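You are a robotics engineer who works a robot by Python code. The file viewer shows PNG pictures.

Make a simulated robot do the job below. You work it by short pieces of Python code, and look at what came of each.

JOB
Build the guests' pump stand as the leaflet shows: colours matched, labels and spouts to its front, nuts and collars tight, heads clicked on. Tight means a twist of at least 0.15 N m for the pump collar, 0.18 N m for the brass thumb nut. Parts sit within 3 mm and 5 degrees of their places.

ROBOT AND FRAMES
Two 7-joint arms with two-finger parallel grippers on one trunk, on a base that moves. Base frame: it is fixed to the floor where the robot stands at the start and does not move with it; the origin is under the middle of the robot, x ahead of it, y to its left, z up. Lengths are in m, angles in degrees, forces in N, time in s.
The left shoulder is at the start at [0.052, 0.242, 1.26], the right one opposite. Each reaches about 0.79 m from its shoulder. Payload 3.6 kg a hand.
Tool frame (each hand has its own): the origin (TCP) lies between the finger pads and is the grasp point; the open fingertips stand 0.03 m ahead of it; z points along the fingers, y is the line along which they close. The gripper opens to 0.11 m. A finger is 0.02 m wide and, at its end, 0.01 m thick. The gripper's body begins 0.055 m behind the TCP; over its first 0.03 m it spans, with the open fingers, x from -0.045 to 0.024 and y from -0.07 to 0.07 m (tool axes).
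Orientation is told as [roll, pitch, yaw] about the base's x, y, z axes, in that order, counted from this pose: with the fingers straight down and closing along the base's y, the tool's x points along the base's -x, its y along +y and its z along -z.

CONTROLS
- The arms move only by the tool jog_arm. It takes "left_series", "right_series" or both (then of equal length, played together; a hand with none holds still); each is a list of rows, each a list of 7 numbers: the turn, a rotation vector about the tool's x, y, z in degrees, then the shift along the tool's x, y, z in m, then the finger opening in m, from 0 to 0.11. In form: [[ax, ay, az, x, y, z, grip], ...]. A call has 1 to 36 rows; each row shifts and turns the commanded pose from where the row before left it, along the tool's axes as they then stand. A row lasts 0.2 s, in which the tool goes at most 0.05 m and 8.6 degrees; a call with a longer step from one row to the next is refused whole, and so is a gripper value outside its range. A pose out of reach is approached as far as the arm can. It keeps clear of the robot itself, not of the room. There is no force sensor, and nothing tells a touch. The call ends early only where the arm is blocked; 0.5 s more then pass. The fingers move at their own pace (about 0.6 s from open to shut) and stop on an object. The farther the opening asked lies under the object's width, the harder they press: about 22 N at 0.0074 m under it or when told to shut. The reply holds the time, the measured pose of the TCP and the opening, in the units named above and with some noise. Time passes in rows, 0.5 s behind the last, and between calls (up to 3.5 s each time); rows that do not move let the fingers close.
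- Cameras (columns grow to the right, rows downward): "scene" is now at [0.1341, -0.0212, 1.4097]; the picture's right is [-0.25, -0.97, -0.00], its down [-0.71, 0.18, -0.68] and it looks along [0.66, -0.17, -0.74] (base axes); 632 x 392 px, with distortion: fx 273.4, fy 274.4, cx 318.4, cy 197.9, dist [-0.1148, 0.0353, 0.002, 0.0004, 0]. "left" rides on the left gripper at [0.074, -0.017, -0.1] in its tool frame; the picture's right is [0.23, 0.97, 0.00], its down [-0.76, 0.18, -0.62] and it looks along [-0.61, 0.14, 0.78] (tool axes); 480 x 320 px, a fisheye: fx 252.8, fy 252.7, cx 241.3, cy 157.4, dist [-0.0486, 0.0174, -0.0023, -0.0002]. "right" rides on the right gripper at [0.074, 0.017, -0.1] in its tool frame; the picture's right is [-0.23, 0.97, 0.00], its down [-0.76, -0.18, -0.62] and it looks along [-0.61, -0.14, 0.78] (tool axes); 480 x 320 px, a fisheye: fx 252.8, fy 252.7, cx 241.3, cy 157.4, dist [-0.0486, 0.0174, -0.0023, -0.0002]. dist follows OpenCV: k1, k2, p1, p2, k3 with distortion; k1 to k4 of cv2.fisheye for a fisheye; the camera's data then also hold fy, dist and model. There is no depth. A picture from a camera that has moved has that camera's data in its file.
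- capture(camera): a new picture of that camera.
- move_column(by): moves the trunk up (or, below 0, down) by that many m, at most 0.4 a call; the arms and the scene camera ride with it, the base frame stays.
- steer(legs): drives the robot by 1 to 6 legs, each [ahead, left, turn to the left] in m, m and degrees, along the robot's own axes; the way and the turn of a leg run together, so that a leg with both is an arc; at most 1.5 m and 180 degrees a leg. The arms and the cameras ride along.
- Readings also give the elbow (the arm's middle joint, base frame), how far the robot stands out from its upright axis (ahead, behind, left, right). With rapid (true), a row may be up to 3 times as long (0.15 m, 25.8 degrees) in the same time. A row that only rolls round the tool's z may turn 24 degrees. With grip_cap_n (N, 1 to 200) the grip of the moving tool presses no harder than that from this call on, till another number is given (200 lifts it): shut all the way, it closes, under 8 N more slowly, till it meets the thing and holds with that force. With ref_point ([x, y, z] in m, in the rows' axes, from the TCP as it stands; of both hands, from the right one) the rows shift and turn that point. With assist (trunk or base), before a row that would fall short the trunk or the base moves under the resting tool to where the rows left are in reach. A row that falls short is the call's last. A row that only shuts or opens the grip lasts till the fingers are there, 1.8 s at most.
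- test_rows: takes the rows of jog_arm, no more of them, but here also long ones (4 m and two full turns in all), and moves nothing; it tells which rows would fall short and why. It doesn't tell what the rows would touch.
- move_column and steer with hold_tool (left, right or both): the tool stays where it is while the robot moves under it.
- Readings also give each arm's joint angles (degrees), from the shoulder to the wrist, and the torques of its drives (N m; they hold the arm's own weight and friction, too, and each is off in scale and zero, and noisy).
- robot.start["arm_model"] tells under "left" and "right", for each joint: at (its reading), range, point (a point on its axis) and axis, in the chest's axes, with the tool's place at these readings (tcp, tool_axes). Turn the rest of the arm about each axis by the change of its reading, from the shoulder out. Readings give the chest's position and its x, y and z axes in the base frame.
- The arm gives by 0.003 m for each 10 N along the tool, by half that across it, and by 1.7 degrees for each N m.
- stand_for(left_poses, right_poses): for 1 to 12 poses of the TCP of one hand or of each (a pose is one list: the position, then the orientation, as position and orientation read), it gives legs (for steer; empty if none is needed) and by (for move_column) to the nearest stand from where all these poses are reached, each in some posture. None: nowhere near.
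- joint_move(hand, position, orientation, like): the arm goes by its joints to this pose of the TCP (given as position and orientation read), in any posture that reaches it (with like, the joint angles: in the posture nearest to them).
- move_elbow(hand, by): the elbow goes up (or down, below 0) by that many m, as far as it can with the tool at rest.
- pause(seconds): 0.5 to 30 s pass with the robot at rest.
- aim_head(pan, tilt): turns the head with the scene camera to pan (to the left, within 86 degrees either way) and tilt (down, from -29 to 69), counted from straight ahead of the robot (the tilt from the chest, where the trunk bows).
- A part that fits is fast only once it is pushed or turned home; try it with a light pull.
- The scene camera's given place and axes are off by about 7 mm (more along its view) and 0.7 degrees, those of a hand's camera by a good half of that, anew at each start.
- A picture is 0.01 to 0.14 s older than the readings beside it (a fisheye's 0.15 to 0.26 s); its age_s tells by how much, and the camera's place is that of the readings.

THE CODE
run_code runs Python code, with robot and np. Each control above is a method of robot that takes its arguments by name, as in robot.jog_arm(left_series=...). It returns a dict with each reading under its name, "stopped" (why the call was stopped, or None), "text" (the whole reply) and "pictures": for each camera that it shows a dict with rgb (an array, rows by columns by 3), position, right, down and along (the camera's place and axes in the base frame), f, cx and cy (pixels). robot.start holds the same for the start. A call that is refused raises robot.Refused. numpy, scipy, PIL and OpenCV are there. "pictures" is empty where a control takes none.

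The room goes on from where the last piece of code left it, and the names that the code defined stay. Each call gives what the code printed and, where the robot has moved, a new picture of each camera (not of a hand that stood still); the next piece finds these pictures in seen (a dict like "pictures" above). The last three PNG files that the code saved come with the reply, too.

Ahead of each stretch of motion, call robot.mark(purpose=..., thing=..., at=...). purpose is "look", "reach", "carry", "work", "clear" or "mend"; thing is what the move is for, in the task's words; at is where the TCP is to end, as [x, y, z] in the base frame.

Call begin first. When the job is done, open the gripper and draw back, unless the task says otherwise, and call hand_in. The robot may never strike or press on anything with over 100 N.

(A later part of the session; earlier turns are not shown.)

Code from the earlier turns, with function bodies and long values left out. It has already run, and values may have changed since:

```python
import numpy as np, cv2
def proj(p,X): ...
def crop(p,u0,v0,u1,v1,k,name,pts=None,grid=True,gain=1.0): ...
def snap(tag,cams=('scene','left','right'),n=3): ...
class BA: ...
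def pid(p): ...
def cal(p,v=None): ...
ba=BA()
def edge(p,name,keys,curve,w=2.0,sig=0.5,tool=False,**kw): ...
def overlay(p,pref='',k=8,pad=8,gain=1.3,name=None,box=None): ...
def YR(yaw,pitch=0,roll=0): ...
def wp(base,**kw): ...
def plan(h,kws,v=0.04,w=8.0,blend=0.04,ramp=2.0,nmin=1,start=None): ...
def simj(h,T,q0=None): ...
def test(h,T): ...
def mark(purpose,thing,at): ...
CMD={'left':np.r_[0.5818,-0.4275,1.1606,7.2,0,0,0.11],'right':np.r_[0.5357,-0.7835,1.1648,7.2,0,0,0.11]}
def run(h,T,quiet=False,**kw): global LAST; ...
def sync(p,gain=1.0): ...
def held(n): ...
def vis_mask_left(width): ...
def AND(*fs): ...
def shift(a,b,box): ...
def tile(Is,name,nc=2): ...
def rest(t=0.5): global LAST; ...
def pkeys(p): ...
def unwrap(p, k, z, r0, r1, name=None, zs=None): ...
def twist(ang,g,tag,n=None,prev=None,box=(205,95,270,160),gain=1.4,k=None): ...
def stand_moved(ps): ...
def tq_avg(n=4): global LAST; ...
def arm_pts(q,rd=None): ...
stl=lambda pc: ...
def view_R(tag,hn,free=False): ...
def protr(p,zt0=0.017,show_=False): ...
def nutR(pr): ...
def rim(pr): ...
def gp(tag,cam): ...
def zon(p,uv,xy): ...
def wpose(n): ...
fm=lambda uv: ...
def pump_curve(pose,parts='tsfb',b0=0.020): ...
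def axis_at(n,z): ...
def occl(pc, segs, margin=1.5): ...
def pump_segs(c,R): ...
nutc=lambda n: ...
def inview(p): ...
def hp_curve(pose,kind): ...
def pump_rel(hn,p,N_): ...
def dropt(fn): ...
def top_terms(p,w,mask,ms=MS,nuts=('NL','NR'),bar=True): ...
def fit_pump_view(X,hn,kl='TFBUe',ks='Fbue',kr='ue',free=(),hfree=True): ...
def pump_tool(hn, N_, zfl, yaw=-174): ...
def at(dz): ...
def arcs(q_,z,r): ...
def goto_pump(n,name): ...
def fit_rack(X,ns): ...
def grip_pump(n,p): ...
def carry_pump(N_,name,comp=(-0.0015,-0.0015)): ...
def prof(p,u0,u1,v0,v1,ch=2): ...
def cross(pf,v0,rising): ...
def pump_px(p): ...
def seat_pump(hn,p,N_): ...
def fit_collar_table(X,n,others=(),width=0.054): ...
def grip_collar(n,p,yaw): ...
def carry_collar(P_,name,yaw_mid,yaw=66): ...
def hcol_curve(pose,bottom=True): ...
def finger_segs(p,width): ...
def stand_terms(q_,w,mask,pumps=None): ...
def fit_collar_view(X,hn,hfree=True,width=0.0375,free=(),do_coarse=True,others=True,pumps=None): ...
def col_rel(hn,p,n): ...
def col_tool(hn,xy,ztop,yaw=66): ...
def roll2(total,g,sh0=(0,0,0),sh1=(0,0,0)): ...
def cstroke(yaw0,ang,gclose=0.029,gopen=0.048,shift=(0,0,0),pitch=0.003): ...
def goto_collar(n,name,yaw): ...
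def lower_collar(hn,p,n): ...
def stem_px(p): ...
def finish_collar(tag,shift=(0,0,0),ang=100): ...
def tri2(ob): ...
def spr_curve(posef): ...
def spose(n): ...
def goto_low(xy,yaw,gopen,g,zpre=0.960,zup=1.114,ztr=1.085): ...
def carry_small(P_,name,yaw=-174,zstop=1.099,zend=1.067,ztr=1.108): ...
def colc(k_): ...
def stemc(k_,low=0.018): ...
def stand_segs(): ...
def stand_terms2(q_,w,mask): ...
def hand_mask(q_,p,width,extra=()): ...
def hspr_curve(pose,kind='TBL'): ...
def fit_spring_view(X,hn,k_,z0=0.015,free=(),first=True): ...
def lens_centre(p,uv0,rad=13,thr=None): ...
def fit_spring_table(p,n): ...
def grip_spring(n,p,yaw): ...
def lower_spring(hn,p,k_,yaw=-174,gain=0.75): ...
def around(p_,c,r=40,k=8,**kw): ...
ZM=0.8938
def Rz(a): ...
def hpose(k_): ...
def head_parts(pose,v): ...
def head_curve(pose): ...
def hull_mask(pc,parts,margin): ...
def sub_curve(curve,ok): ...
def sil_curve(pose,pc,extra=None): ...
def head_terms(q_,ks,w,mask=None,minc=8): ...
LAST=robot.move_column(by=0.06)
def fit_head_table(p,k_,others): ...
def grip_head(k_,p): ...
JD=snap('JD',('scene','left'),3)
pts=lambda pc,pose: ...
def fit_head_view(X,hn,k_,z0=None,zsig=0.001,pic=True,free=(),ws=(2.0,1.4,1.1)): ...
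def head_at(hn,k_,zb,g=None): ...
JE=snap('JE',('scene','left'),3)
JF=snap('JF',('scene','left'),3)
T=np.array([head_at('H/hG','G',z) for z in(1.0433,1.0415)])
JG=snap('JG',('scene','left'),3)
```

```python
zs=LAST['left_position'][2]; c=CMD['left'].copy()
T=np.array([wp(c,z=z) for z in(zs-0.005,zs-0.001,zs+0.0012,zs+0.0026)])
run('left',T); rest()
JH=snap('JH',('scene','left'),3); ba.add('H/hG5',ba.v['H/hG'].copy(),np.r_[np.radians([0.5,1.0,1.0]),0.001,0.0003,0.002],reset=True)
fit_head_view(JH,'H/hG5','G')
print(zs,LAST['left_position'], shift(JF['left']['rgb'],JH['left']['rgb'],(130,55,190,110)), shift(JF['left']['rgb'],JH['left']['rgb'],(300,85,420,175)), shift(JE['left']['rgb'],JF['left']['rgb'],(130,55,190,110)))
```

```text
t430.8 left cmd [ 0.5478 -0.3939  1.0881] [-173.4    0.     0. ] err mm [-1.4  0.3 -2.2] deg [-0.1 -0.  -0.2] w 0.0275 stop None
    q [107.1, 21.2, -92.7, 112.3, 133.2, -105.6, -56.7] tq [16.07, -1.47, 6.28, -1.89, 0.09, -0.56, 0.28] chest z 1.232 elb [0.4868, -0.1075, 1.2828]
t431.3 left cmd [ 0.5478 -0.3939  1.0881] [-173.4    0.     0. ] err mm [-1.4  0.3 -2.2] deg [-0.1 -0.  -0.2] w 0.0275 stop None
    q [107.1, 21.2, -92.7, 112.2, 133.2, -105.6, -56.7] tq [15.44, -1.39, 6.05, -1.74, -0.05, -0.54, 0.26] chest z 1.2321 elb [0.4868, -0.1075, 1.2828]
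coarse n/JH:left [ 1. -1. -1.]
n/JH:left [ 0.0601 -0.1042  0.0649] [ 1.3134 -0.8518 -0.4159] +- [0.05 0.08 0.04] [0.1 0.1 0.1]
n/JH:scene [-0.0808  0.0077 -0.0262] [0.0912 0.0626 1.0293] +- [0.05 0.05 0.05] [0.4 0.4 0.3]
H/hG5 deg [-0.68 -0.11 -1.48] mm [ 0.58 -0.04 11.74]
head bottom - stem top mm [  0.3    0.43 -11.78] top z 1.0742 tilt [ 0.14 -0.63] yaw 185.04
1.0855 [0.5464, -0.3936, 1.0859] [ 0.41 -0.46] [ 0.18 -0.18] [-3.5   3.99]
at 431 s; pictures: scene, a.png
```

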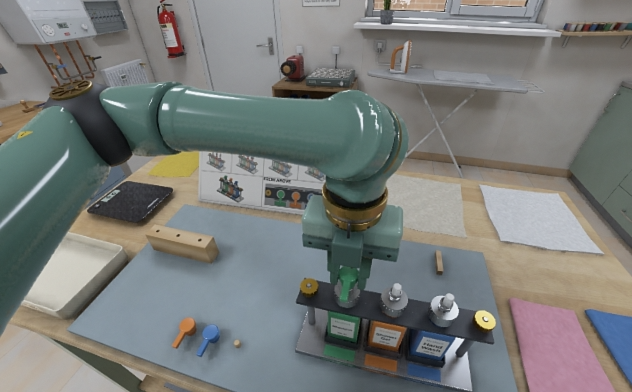

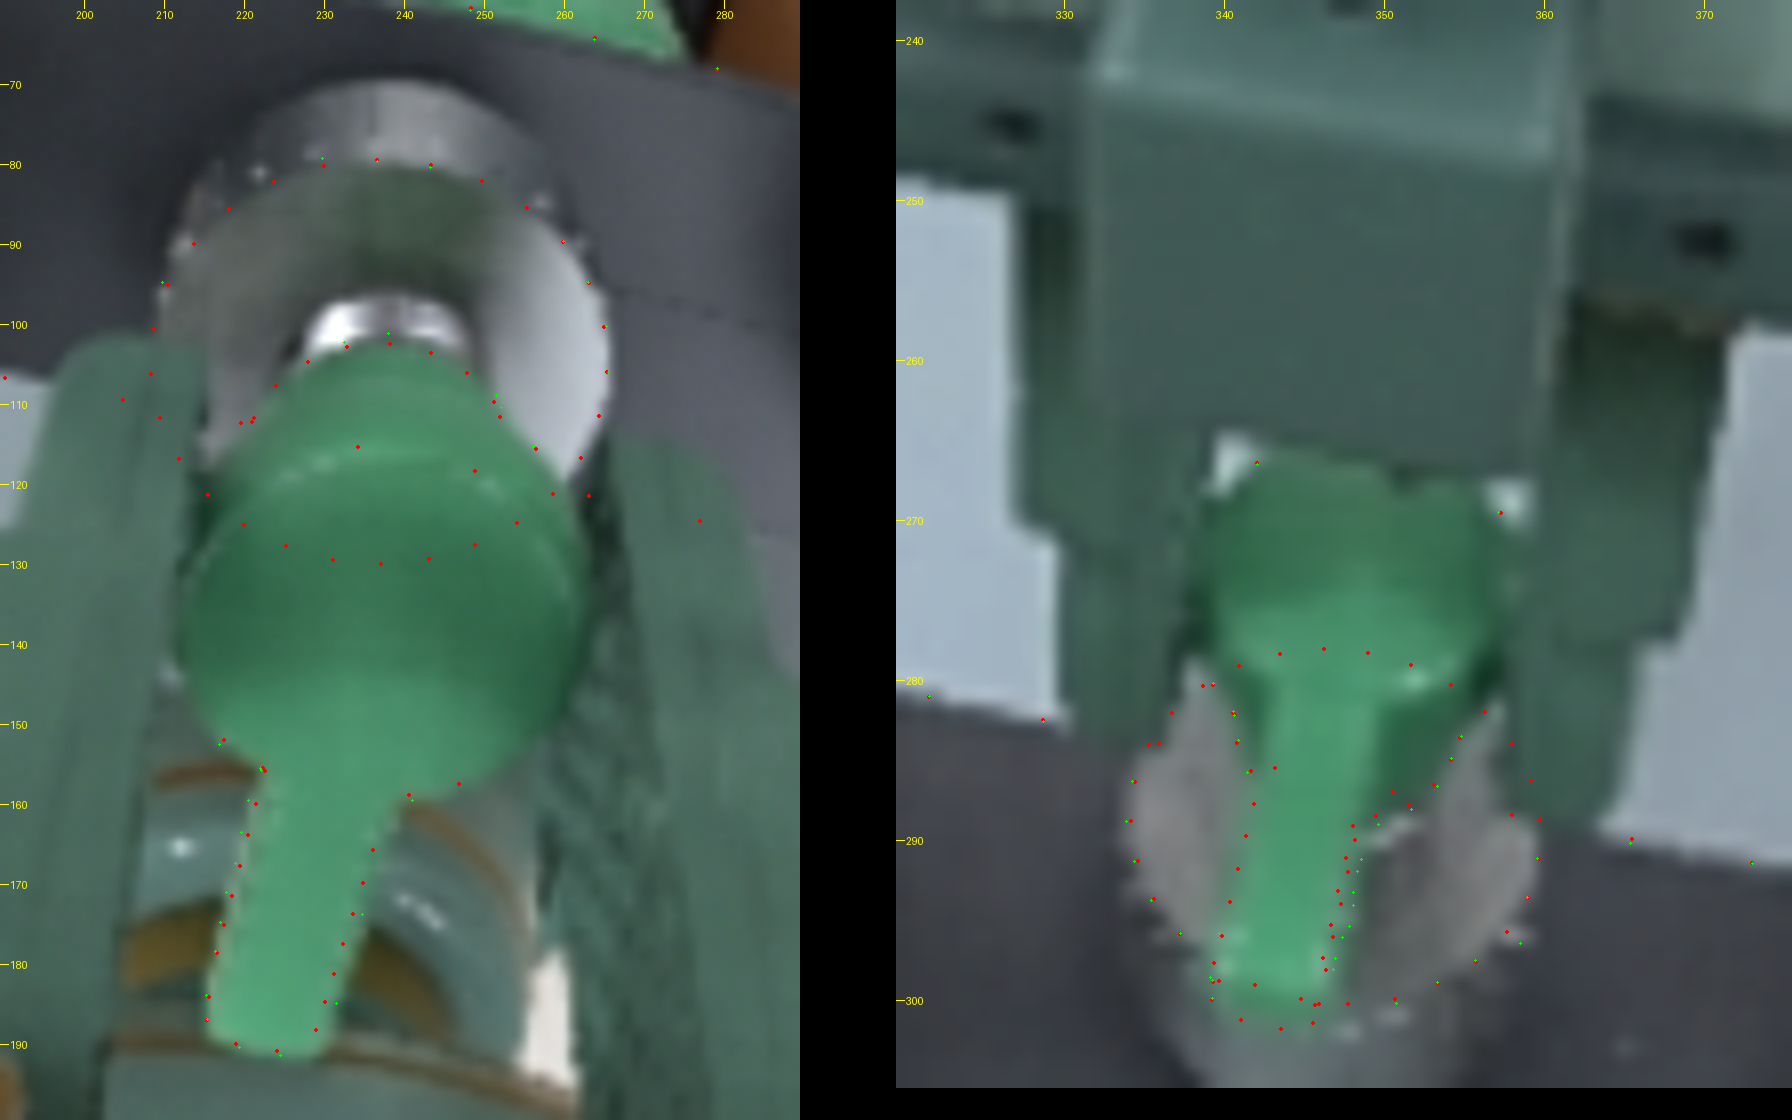

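```python
STEMS=['O','B']
ba.add('W/hG',[0,0,np.radians(185.3),*ba.v['TG'][:2],1.0742],np.r_[np.radians([0.5,0.5,3]),0.001,0.001,0.002],reset=True)
def placed_segs(k_):
    c,R=wpose('W/h'+k_)(ba.v); return [(c-R[:,2]*0.003,c-R[:,2]*0.008,0.0148),(c-R[:,2]*0.008,c-R[:,2]*0.021,0.0105),(c+R@[0.01,0,-0.004],c+R@[0.040,0,-0.004],0.006)]
HEADSEG=placed_segs('G')
T=goto_low(ba.v['hdO'][:2],-174,0.040,0.040,zpre=0.962,zup=1.130,ztr=1.080)
```

```text
13 every row is in reach [  83.   77. -101.  133.   97.  -89.  -96.] [[0.257, 0.076, 1.202], [0.332, 0.026, 1.168], [0.449, -0.122, 1.116]]
[[   0.548   -0.394    1.088 -173.361    0.04 ]
 [   0.548   -0.394    1.099 -173.361    0.04 ]
 [   0.544   -0.383    1.126 -173.381    0.04 ]
 [   0.529   -0.343    1.121 -173.458    0.04 ]
 [   0.515   -0.302    1.113 -173.533    0.04 ]
 [   0.5     -0.262    1.106 -173.609    0.04 ]
 [   0.485   -0.222    1.098 -173.685    0.04 ]
 [   0.471   -0.181    1.091 -173.761    0.04 ]
 [   0.456   -0.141    1.083 -173.837    0.04 ]
 [   0.449   -0.123    1.049 -173.906    0.04 ]
 [   0.449   -0.123    1.005 -173.953    0.04 ]
 [   0.449   -0.123    0.973 -173.988    0.04 ]
 [   0.449   -0.123    0.962 -174.       0.04 ]]
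at 431 s; pictures: scene
```

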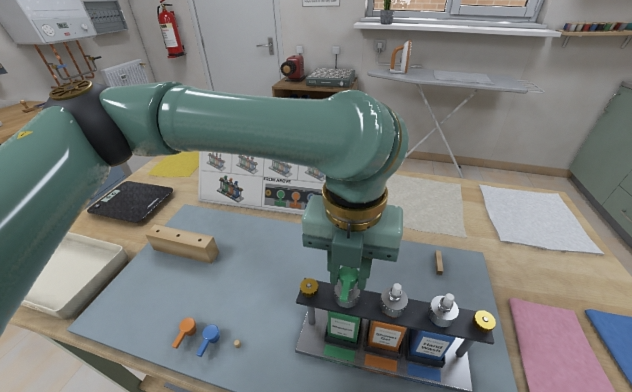

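```python
def goto_head(k_,ztr=1.080):
    st=wp(CMD['left'],g=0.040); xy=ba.v['hd'+k_][:2]
    pre=[st,wp(st,z=st[2]+0.009),wp(st,z=st[2]+0.027)]
    d=xy-st[:2]; d/=np.linalg.norm(d); s2=wp(st,p=[*(st[:2]+d*0.018),st[2]+0.040])
    T=np.vstack(pre+[s2,plan('left',[dict(p=[xy[0],xy[1],ztr],yaw=-174,pitch=0,roll=0),dict(z=0.962)],start=s2,v=0.044,blend=0.028,ramp=0.5)])
    return T
T=goto_head('O'); print(T[:,[0,1,2,3,6]].round(3)); print(np.linalg.norm(np.diff(T[:,:3],axis=0),axis=1).round(3)); print(test('left',T))
```

```text
[[   0.548   -0.394    1.088 -173.361    0.04 ]
 [   0.548   -0.394    1.097 -173.361    0.04 ]
 [   0.548   -0.394    1.115 -173.361    0.04 ]
 [   0.542   -0.377    1.128 -173.361    0.04 ]
 [   0.529   -0.341    1.121 -173.45     0.04 ]
 [   0.516   -0.306    1.115 -173.54     0.04 ]
 [   0.503   -0.27     1.108 -173.629    0.04 ]
 [   0.49    -0.235    1.101 -173.718    0.04 ]
 [   0.477   -0.199    1.094 -173.808    0.04 ]
 [   0.464   -0.164    1.088 -173.897    0.04 ]
 [   0.452   -0.13     1.075 -173.981    0.04 ]
 [   0.449   -0.123    1.039 -174.       0.04 ]
 [   0.449   -0.123    1.    -174.       0.04 ]
 [   0.449   -0.123    0.962 -174.       0.04 ]]
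[0.009 0.018 0.022 0.038 0.038 0.038 0.038 0.038 0.038 0.038 0.037 0.038 0.038]
every row is in reach
at 431 s; pictures: scene
```

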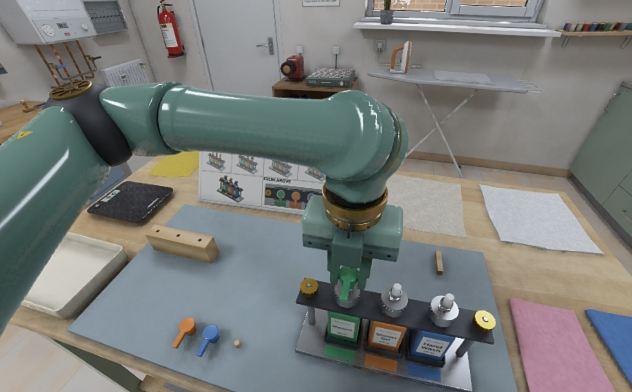

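```python
def go_head(k_,prev,name):
    T=goto_head(k_); T=np.vstack([T[:-1],wp(T[-1],z=0.972),T[-1]])
    assert 'every row' in test('left',T)
    mark('clear',prev,T[0,:3].tolist()); run('left',T[:1],quiet=True)
    mark('reach',name,[*ba.v['hd'+k_][:2],0.928]); run('left',T[1:]); rest()
go_head('O','green head','orange head')
KA=snap('KA',('scene','left'),3)
im=fit_head_table(KA['left'],'O','OB')
ps=KA['scene']; u=proj(cal(ps),ba.v['TG'])[0]
tile([im,crop(ps,290,255,500,345,8,None,gain=1.2)],'a.png',1)
```

```text
t435.3 left cmd [ 0.4494 -0.1226  0.962 ] [-174.    0.    0.] err mm [0.6 2.6 0.7] deg [-0.   0.2 -0.1] w 0.0403 stop None
    q [87.8, 79.1, -99.1, 135.3, 104.9, -94.7, -95.2] tq [6.32, -1.18, 3.94, 0.82, -0.02, 0.09, 0.22] chest z 1.2339 elb [0.2502, 0.0819, 1.215]
t435.8 left cmd [ 0.4494 -0.1226  0.962 ] [-174.    0.    0.] err mm [0.7 2.9 0.2] deg [-0.1  0.1 -0.1] w 0.0403 stop None
    q [87.8, 79.2, -99.1, 135.2, 104.8, -94.6, -95.3] tq [6.73, -1.31, 3.94, 1.13, 0.08, -0.01, 0.27] chest z 1.2338 elb [0.2472, 0.0798, 1.2138]
coarse n/KA:left [2. 0. 2.]
n/KA:left [-0.0546  0.0061  0.0238] [ 0.8958 -0.408   0.4746] +- [0.09 0.1  0.08] [0.2 0.1 0.3]
head top in tool [-2.3  2.5 44.4]
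at 436 s; pictures: scene, left, a.png
```

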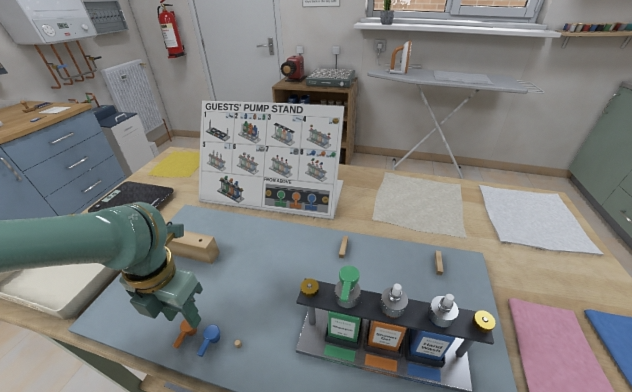

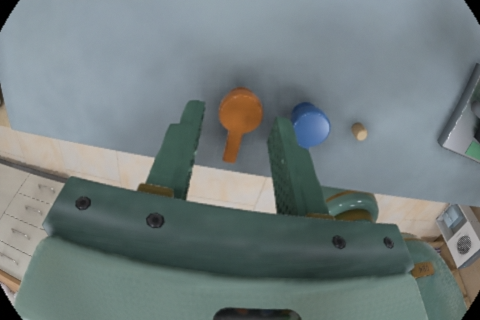

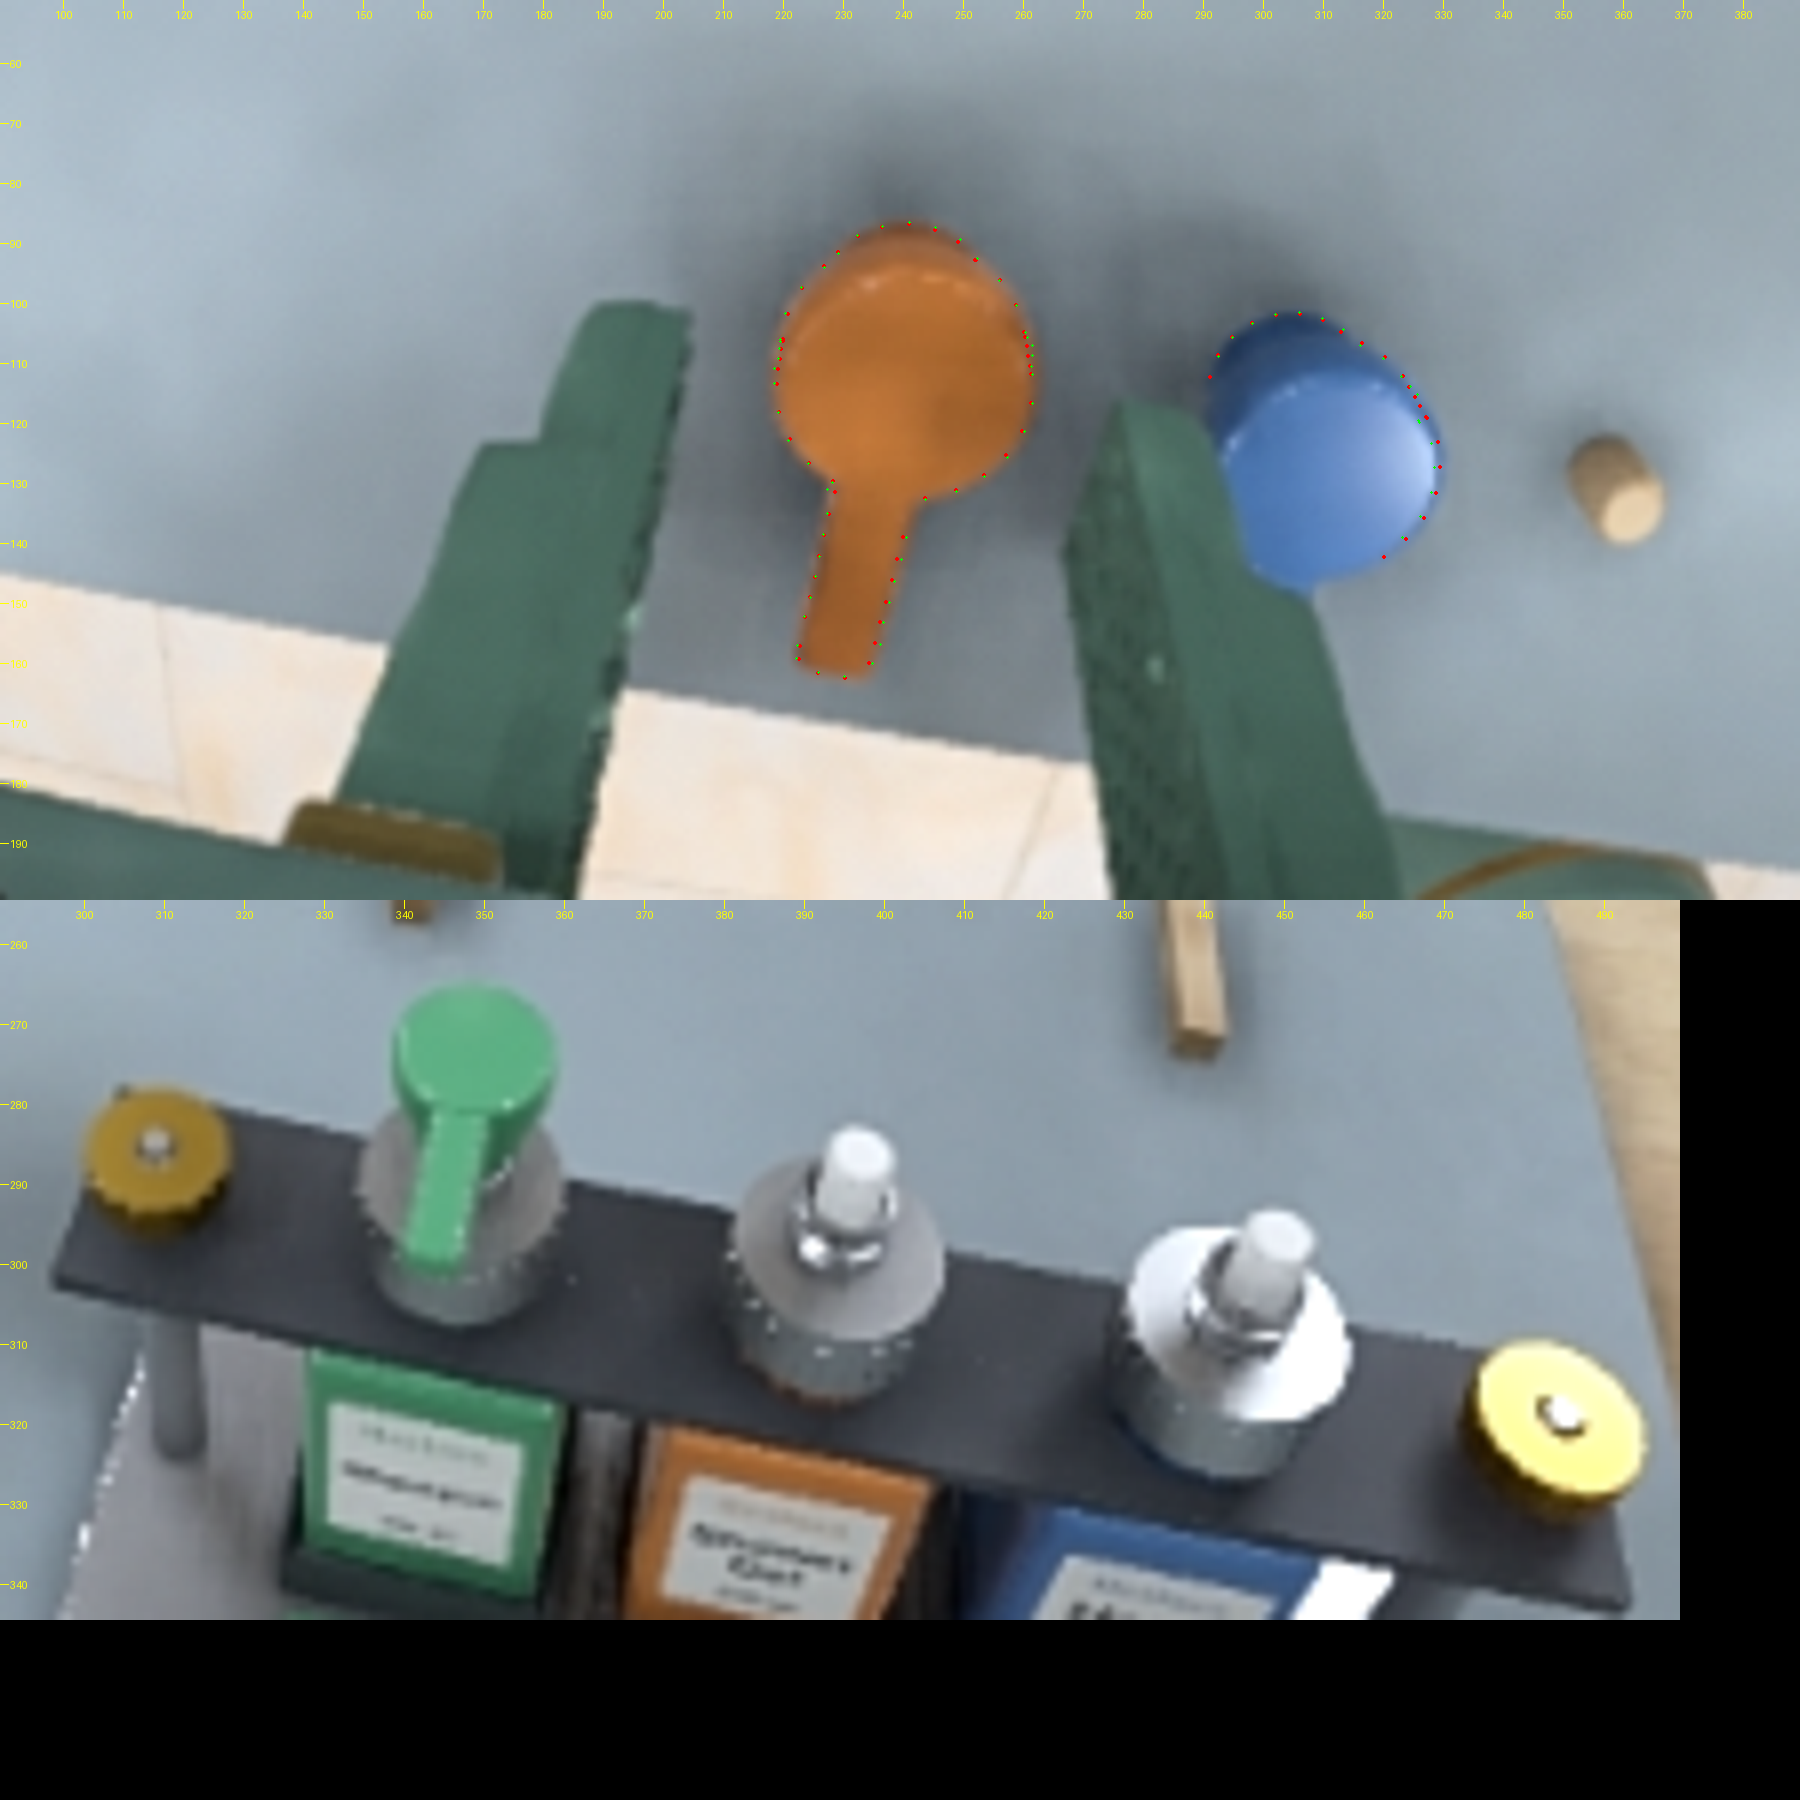

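```python
grip_head('O',KA['left'])
KB=snap('KB',('left',),3); zg=LAST['left_position'][2]
tile([crop(KB['left'],180,80,300,210,6,None,gain=1.5)],'a.png',1)
def carry_head(k_):
    s=CMD['left'][:2]; e=ba.v['T'+k_][:2]; f=lambda a:s+(e-s)*a
    T=plan('left',[dict(z=0.990),dict(p=[*f(0.12),1.078]),dict(p=[*f(0.42),1.121]),dict(p=[*e,1.124]),dict(z=1.105)],v=0.043,blend=0.028)
    print(len(T),test('left',T)); print(T[:,:3].round(3)); qs,e_=simj('left',T); print(np.max(e_),qs[:,3].round(0),qs[-1].round(0)); return T
T=carry_head('O')
```

```text
sync mm [ 2.1  2.8 -0.2] deg(y,p,r) [-0.04 -0.12  0.12]
t437.5 left cmd [ 0.4494 -0.1226  0.9285] [-174.    0.    0.] err mm [-1.2  0.8 -0.4] deg [-0.   0.3 -0.2] w 0.0276 stop None
    q [82.8, 77.2, -100.9, 133.3, 97.3, -89.4, -96.0] tq [7.19, -1.19, 3.75, 1.59, 0.05, 0.01, 0.31] chest z 1.2339 elb [0.2561, 0.0798, 1.2019]
14 every row is in reach
[[ 0.449 -0.123  0.939]
 [ 0.45  -0.123  0.969]
 [ 0.452 -0.132  1.009]
 [ 0.458 -0.148  1.046]
 [ 0.465 -0.171  1.078]
 [ 0.476 -0.206  1.096]
 [ 0.487 -0.242  1.111]
 [ 0.499 -0.28   1.121]
 [ 0.512 -0.319  1.122]
 [ 0.524 -0.358  1.122]
 [ 0.536 -0.397  1.123]
 [ 0.549 -0.435  1.124]
 [ 0.557 -0.462  1.115]
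 [ 0.557 -0.462  1.105]]
0.00018844839751694644 [134. 136. 138. 138. 138. 136. 133. 129. 124. 119. 113. 105. 100. 101.] [ 109.    8.  -92.  101.  136. -106.  -55.]
at 438 s; pictures: scene, left, a.png
```

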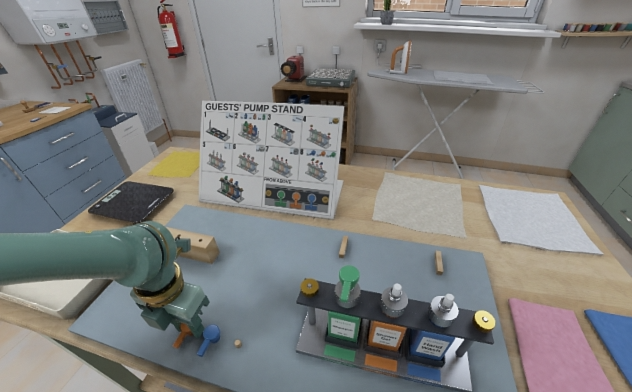

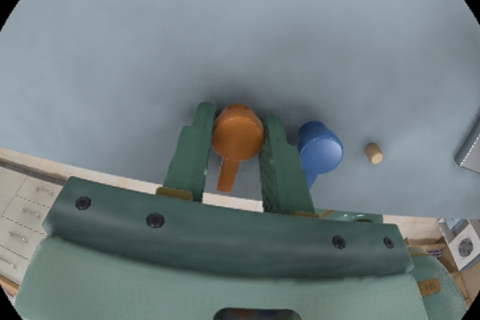

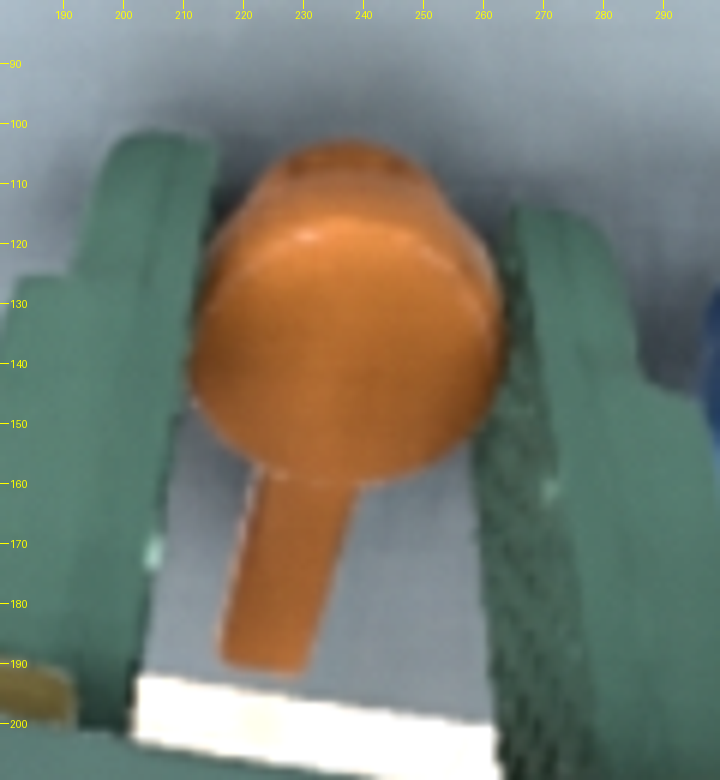

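```python
mark('carry','orange head',[*ba.v['TO'][:2],1.086]); run('left',T); rest()
KC=snap('KC',('scene','left'),3)
fit_head_view(KC,'H/hO','O',z0=zg+0.0005-ZM-ba.v['hdim'][0])
```

```text
t440.7 left cmd [ 0.5572 -0.4616  1.105 ] [-174.    0.    0.] err mm [-4.6 -1.3  1.1] deg [-0.1  0.1 -0.1] w 0.0276 stop None
    q [109.9, 7.9, -92.2, 101.2, 136.6, -105.5, -55.2] tq [13.31, -1.38, 5.41, -1.64, -0.02, 0.11, 0.23] chest z 1.2328 elb [0.5022, -0.1819, 1.3028]
t441.2 left cmd [ 0.5572 -0.4616  1.105 ] [-174.    0.    0.] err mm [-4.5 -1.3  1.2] deg [-0.   0.1 -0.2] w 0.0276 stop None
    q [109.9, 8.0, -92.2, 101.2, 136.6, -105.5, -55.3] tq [13.64, -1.29, 5.31, -1.84, 0.04, 0.01, 0.25] chest z 1.2328 elb [0.5022, -0.1819, 1.3028]
coarse n/KC:left [ 1. -1.  0.]
n/KC:left [ 0.0892 -0.0996  0.08  ] [ 1.3858 -1.3009  0.749 ] +- [0.05 0.08 0.04] [0.1 0.1 0.1]
n/KC:scene [-0.0978  0.0216 -0.0103] [0.424  0.0769 0.7342] +- [0.05 0.05 0.05] [0.4 0.4 0.3]
H/hO deg [-0.49  0.55 -1.27] mm [ 0.2   0.02 11.08]
head bottom - stem top mm [-2.72 -2.42 10.12] top z 1.096 tilt [-0.54 -0.69] yaw 184.67
at 441 s; pictures: scene, left, a.png
```

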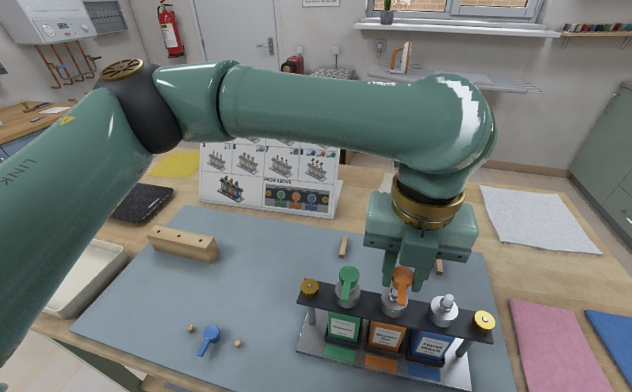

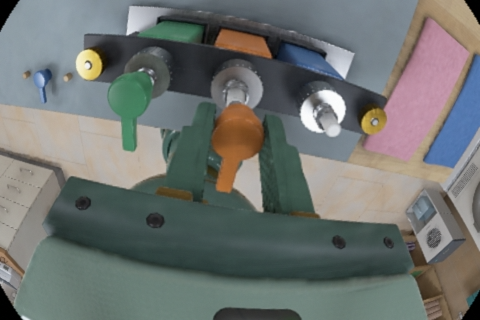

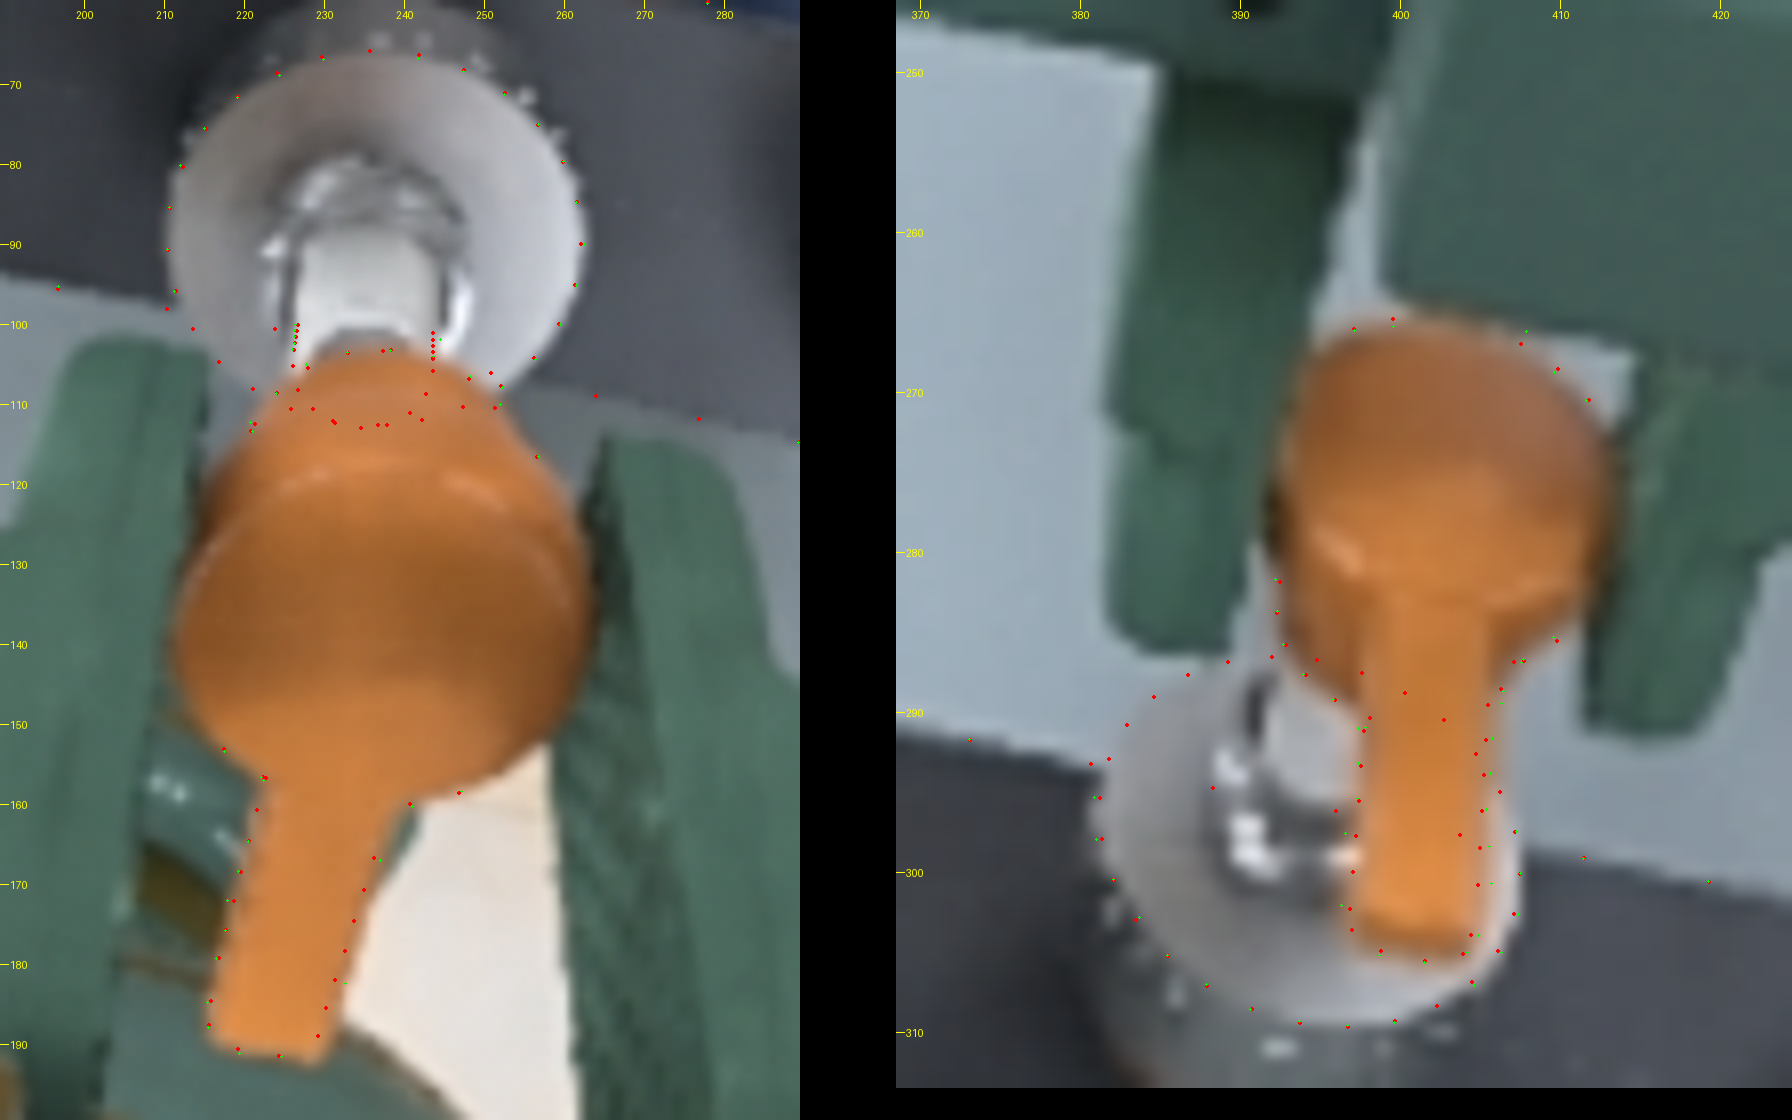

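```python
def placed_terms(q_,k_,w,mask=None):
    pc=cal(q_); n='W/h'+k_; ms=[inview(q_)]+([mask] if mask is not None else [])
    cv_,m=sil_curve(wpose(n),pc,AND(*ms))
    if m>3: edge(q_,'W'+k_,[n,'hdim'],cv_,w,minc=8)
pkeys(KA['scene'])
for w in(2.0,1.4,1.1):
    stand_terms2(KA['scene'],min(w,1.5),inview(KA['scene']))
    placed_terms(KC['left'],'G',w,vis_mask_left(0.0276)); placed_terms(KC['scene'],'G',w); placed_terms(KA['scene'],'G',w)
    ba.solve(3,free=['W/hG','n/'+pid(KA['scene'])])
c,R=wpose('W/hG')(ba.v); print(c.round(4),((c-ba.v['TG'])*1000).round(1),np.degrees(R[:2,2]).round(2),np.degrees(np.arctan2(R[1,0],R[0,0]))%360)
tile([overlay(KC['left'],'WG',9,box=(95,45,185,160),gain=1.2),overlay(KA['scene'],'WG',18,box=(325,255,375,312),gain=1.2)],'a.png',2)
```

```text
[ 0.5487 -0.3937  1.0744] [ 0.3  0.1 12.1] [0.07 0.01] 185.7234843457171
at 441 s; pictures: a.png
```

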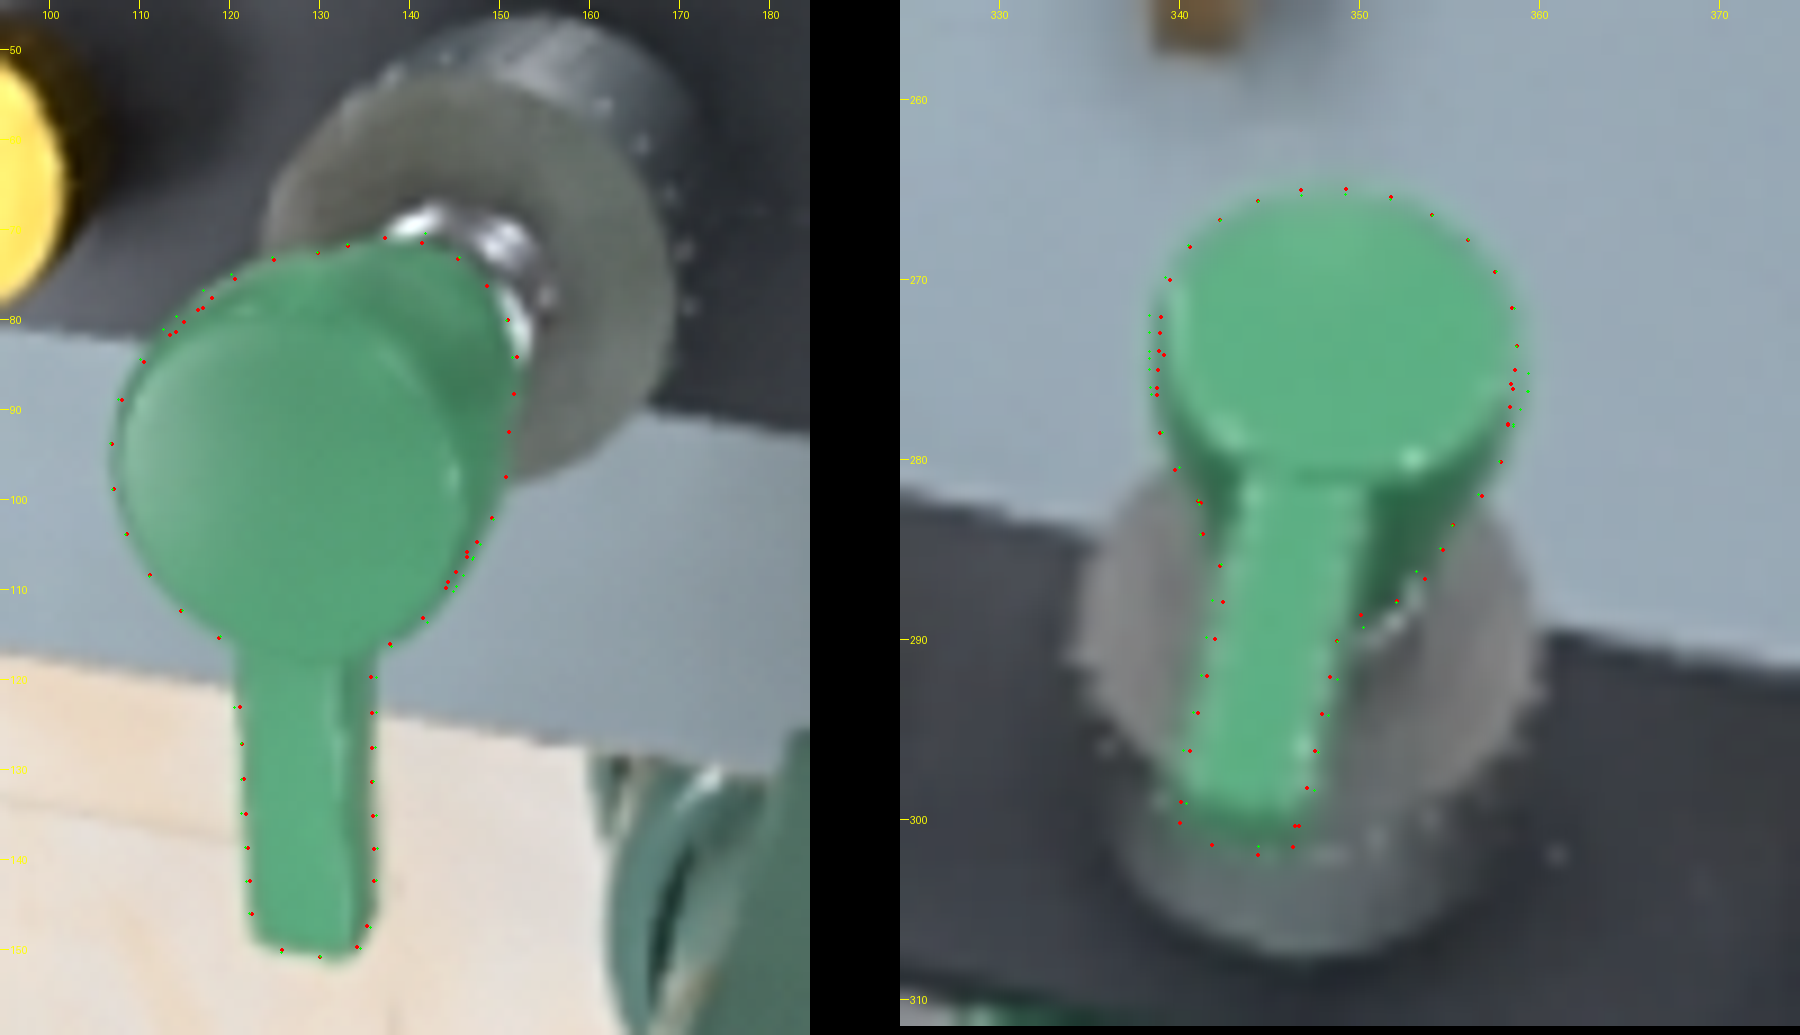

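```python
ba.v['H/hO'][:3]=np.radians([0,0,-0.6])
sync(KC['left'],0.8)
T=np.array([head_at('H/hO','O',z) for z in(1.069,1.0665,1.0645,1.0625,1.060,1.0575)])
run('left',T); rest()
KD=snap('KD',('scene','left'),3); ba.add('H/hO2',ba.v['H/hO'].copy(),np.r_[np.radians([0.5,1.0,1.0]),0.001,0.0003,0.001],reset=True)
fit_head_view(KD,'H/hO2','O')
```

```text
sync mm [-3.2 -2.7  2. ] deg(y,p,r) [-0.05  0.05 -0.14]
t442.7 left cmd [ 0.557  -0.4616  1.0921] [-173.4    0.     0. ] err mm [-0.7  0.9 -0.4] deg [-0.   0.3 -0.3] w 0.0276 stop None
    q [107.9, 8.3, -93.0, 101.0, 134.3, -104.8, -55.7] tq [12.8, -1.75, 4.19, -2.05, -0.52, -0.19, 0.26] chest z 1.2331 elb [0.5034, -0.1762, 1.2925]
t443.2 left cmd [ 0.557  -0.4616  1.0921] [-173.4    0.     0. ] err mm [-0.7  0.9 -0.4] deg [ 0.1  0.2 -0.3] w 0.0276 stop None
    q [107.9, 8.3, -93.0, 101.0, 134.3, -104.8, -55.7] tq [13.25, -1.5, 4.1, -1.87, -0.44, -0.24, 0.28] chest z 1.2331 elb [0.5034, -0.1762, 1.2925]
coarse n/KD:left [ 2. -1.  1.]
n/KD:left [ 0.1041 -0.1279  0.0451] [ 1.5623 -0.8675  0.545 ] +- [0.05 0.08 0.04] [0.1 0.1 0.1]
n/KD:scene [-0.0891  0.0296 -0.0195] [0.4071 0.0101 0.7814] +- [0.05 0.05 0.05] [0.4 0.4 0.3]
H/hO2 deg [-0.46 -2.24 -1.24] mm [ 0.78 -0.06 10.59]
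head bottom - stem top mm [ 0.46  0.05 -4.23] top z 1.0816 tilt [ 2.38 -0.41] yaw 185.19
at 443 s; pictures: scene, left, a.png
```

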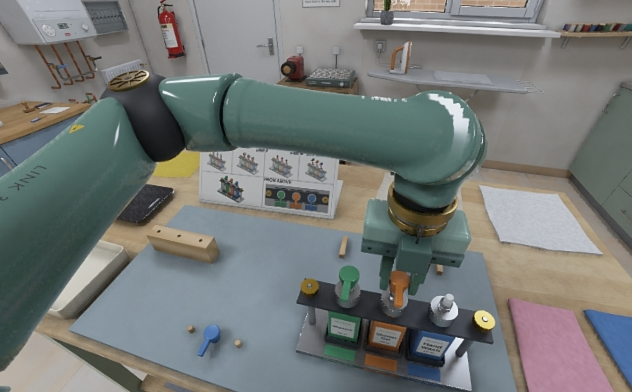

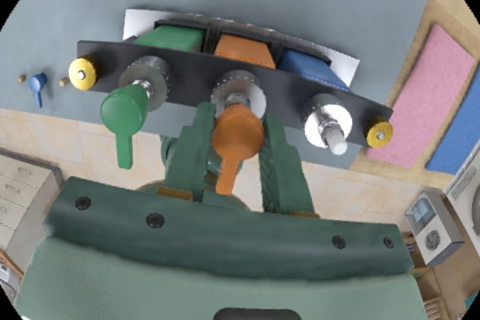

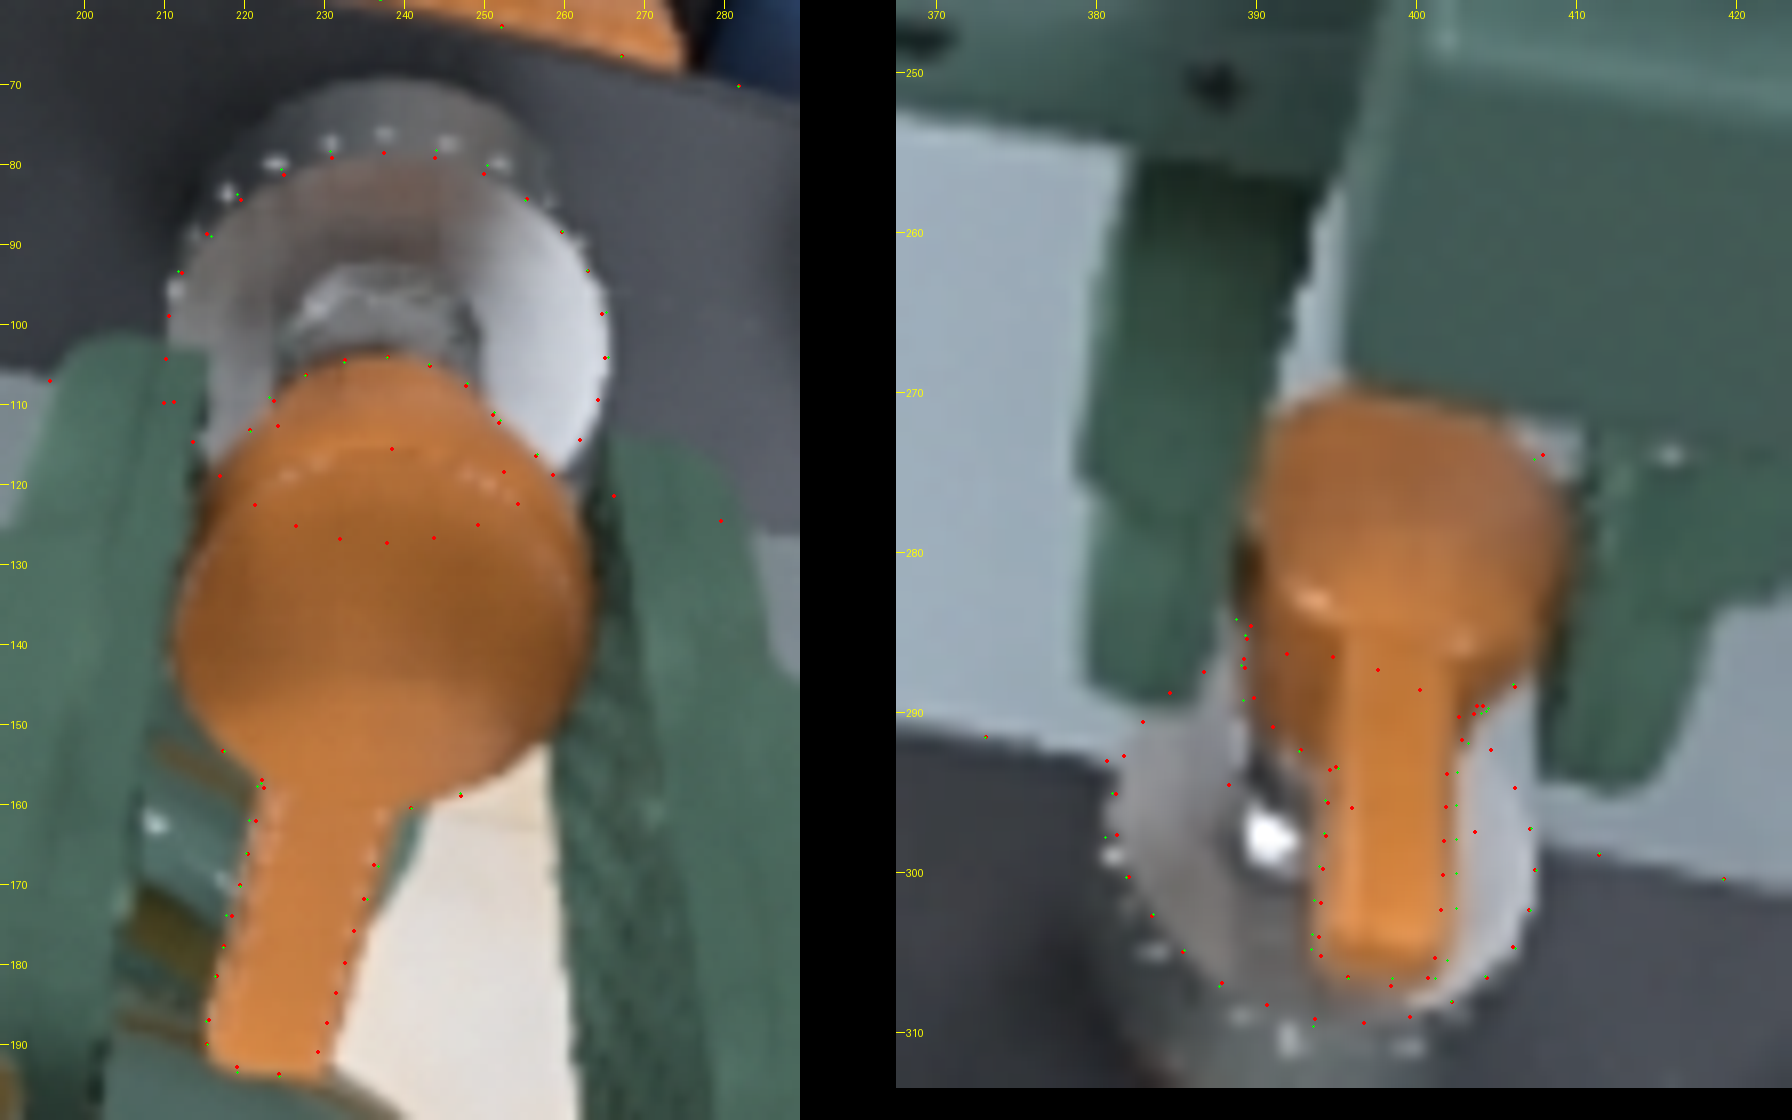

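```python
mark('work','orange head',head_at('H/hO','O',1.0505)[:3].tolist())
T=np.array([head_at('H/hO','O',z) for z in(1.0565,1.054,1.0515,1.049,1.0465,1.0445,1.0428)])
T[:,0]-=0.0014; T[:,1]-=0.0003; T[0,0]+=0.0004
run('left',T); rest()
KE=snap('KE',('scene','left'),3); ba.add('H/hO3',ba.v['H/hO'].copy(),np.r_[np.radians([0.5,1.5,1.0]),0.001,0.0003,0.001],reset=True)
fit_head_view(KE,'H/hO3','O')
```

```text
t444.9 left cmd [ 0.5556 -0.4619  1.0774] [-173.4    0.     0. ] err mm [1.9 0.8 7. ] deg [-0.3 -0.2 -0.2] w 0.0276 stop None
    q [106.9, 8.4, -93.3, 101.8, 132.4, -104.0, -55.3] tq [6.71, -3.52, -0.85, 0.61, 0.4, 0.31, 0.27] chest z 1.2333 elb [0.5049, -0.1751, 1.2865]
t445.4 left cmd [ 0.5556 -0.4619  1.0774] [-173.4    0.     0. ] err mm [1.8 0.7 6.8] deg [-0.3 -0.2 -0.2] w 0.0276 stop None
    q [106.9, 8.4, -93.3, 101.9, 132.3, -103.9, -55.3] tq [7.1, -3.58, -0.81, 0.25, 0.5, 0.24, 0.26] chest z 1.2332 elb [0.5049, -0.1751, 1.2865]
coarse n/KE:left [1. 0. 1.]
n/KE:left [ 0.1266 -0.1054  0.0678] [ 0.6357 -0.6676  0.5385] +- [0.05 0.08 0.04] [0.1 0.1 0.1]
n/KE:scene [-0.0795  0.0379 -0.0198] [ 0.4889 -0.0937  0.8598] +- [0.05 0.05 0.05] [0.4 0.4 0.3]
H/hO3 deg [-0.67 -0.97 -1.22] mm [ 0.36  0.07 10.67]
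head bottom - stem top mm [ -0.25   0.07 -11.9 ] top z 1.0739 tilt [ 0.66 -0.51] yaw 185.31
at 445 s; pictures: scene, left, a.png
```

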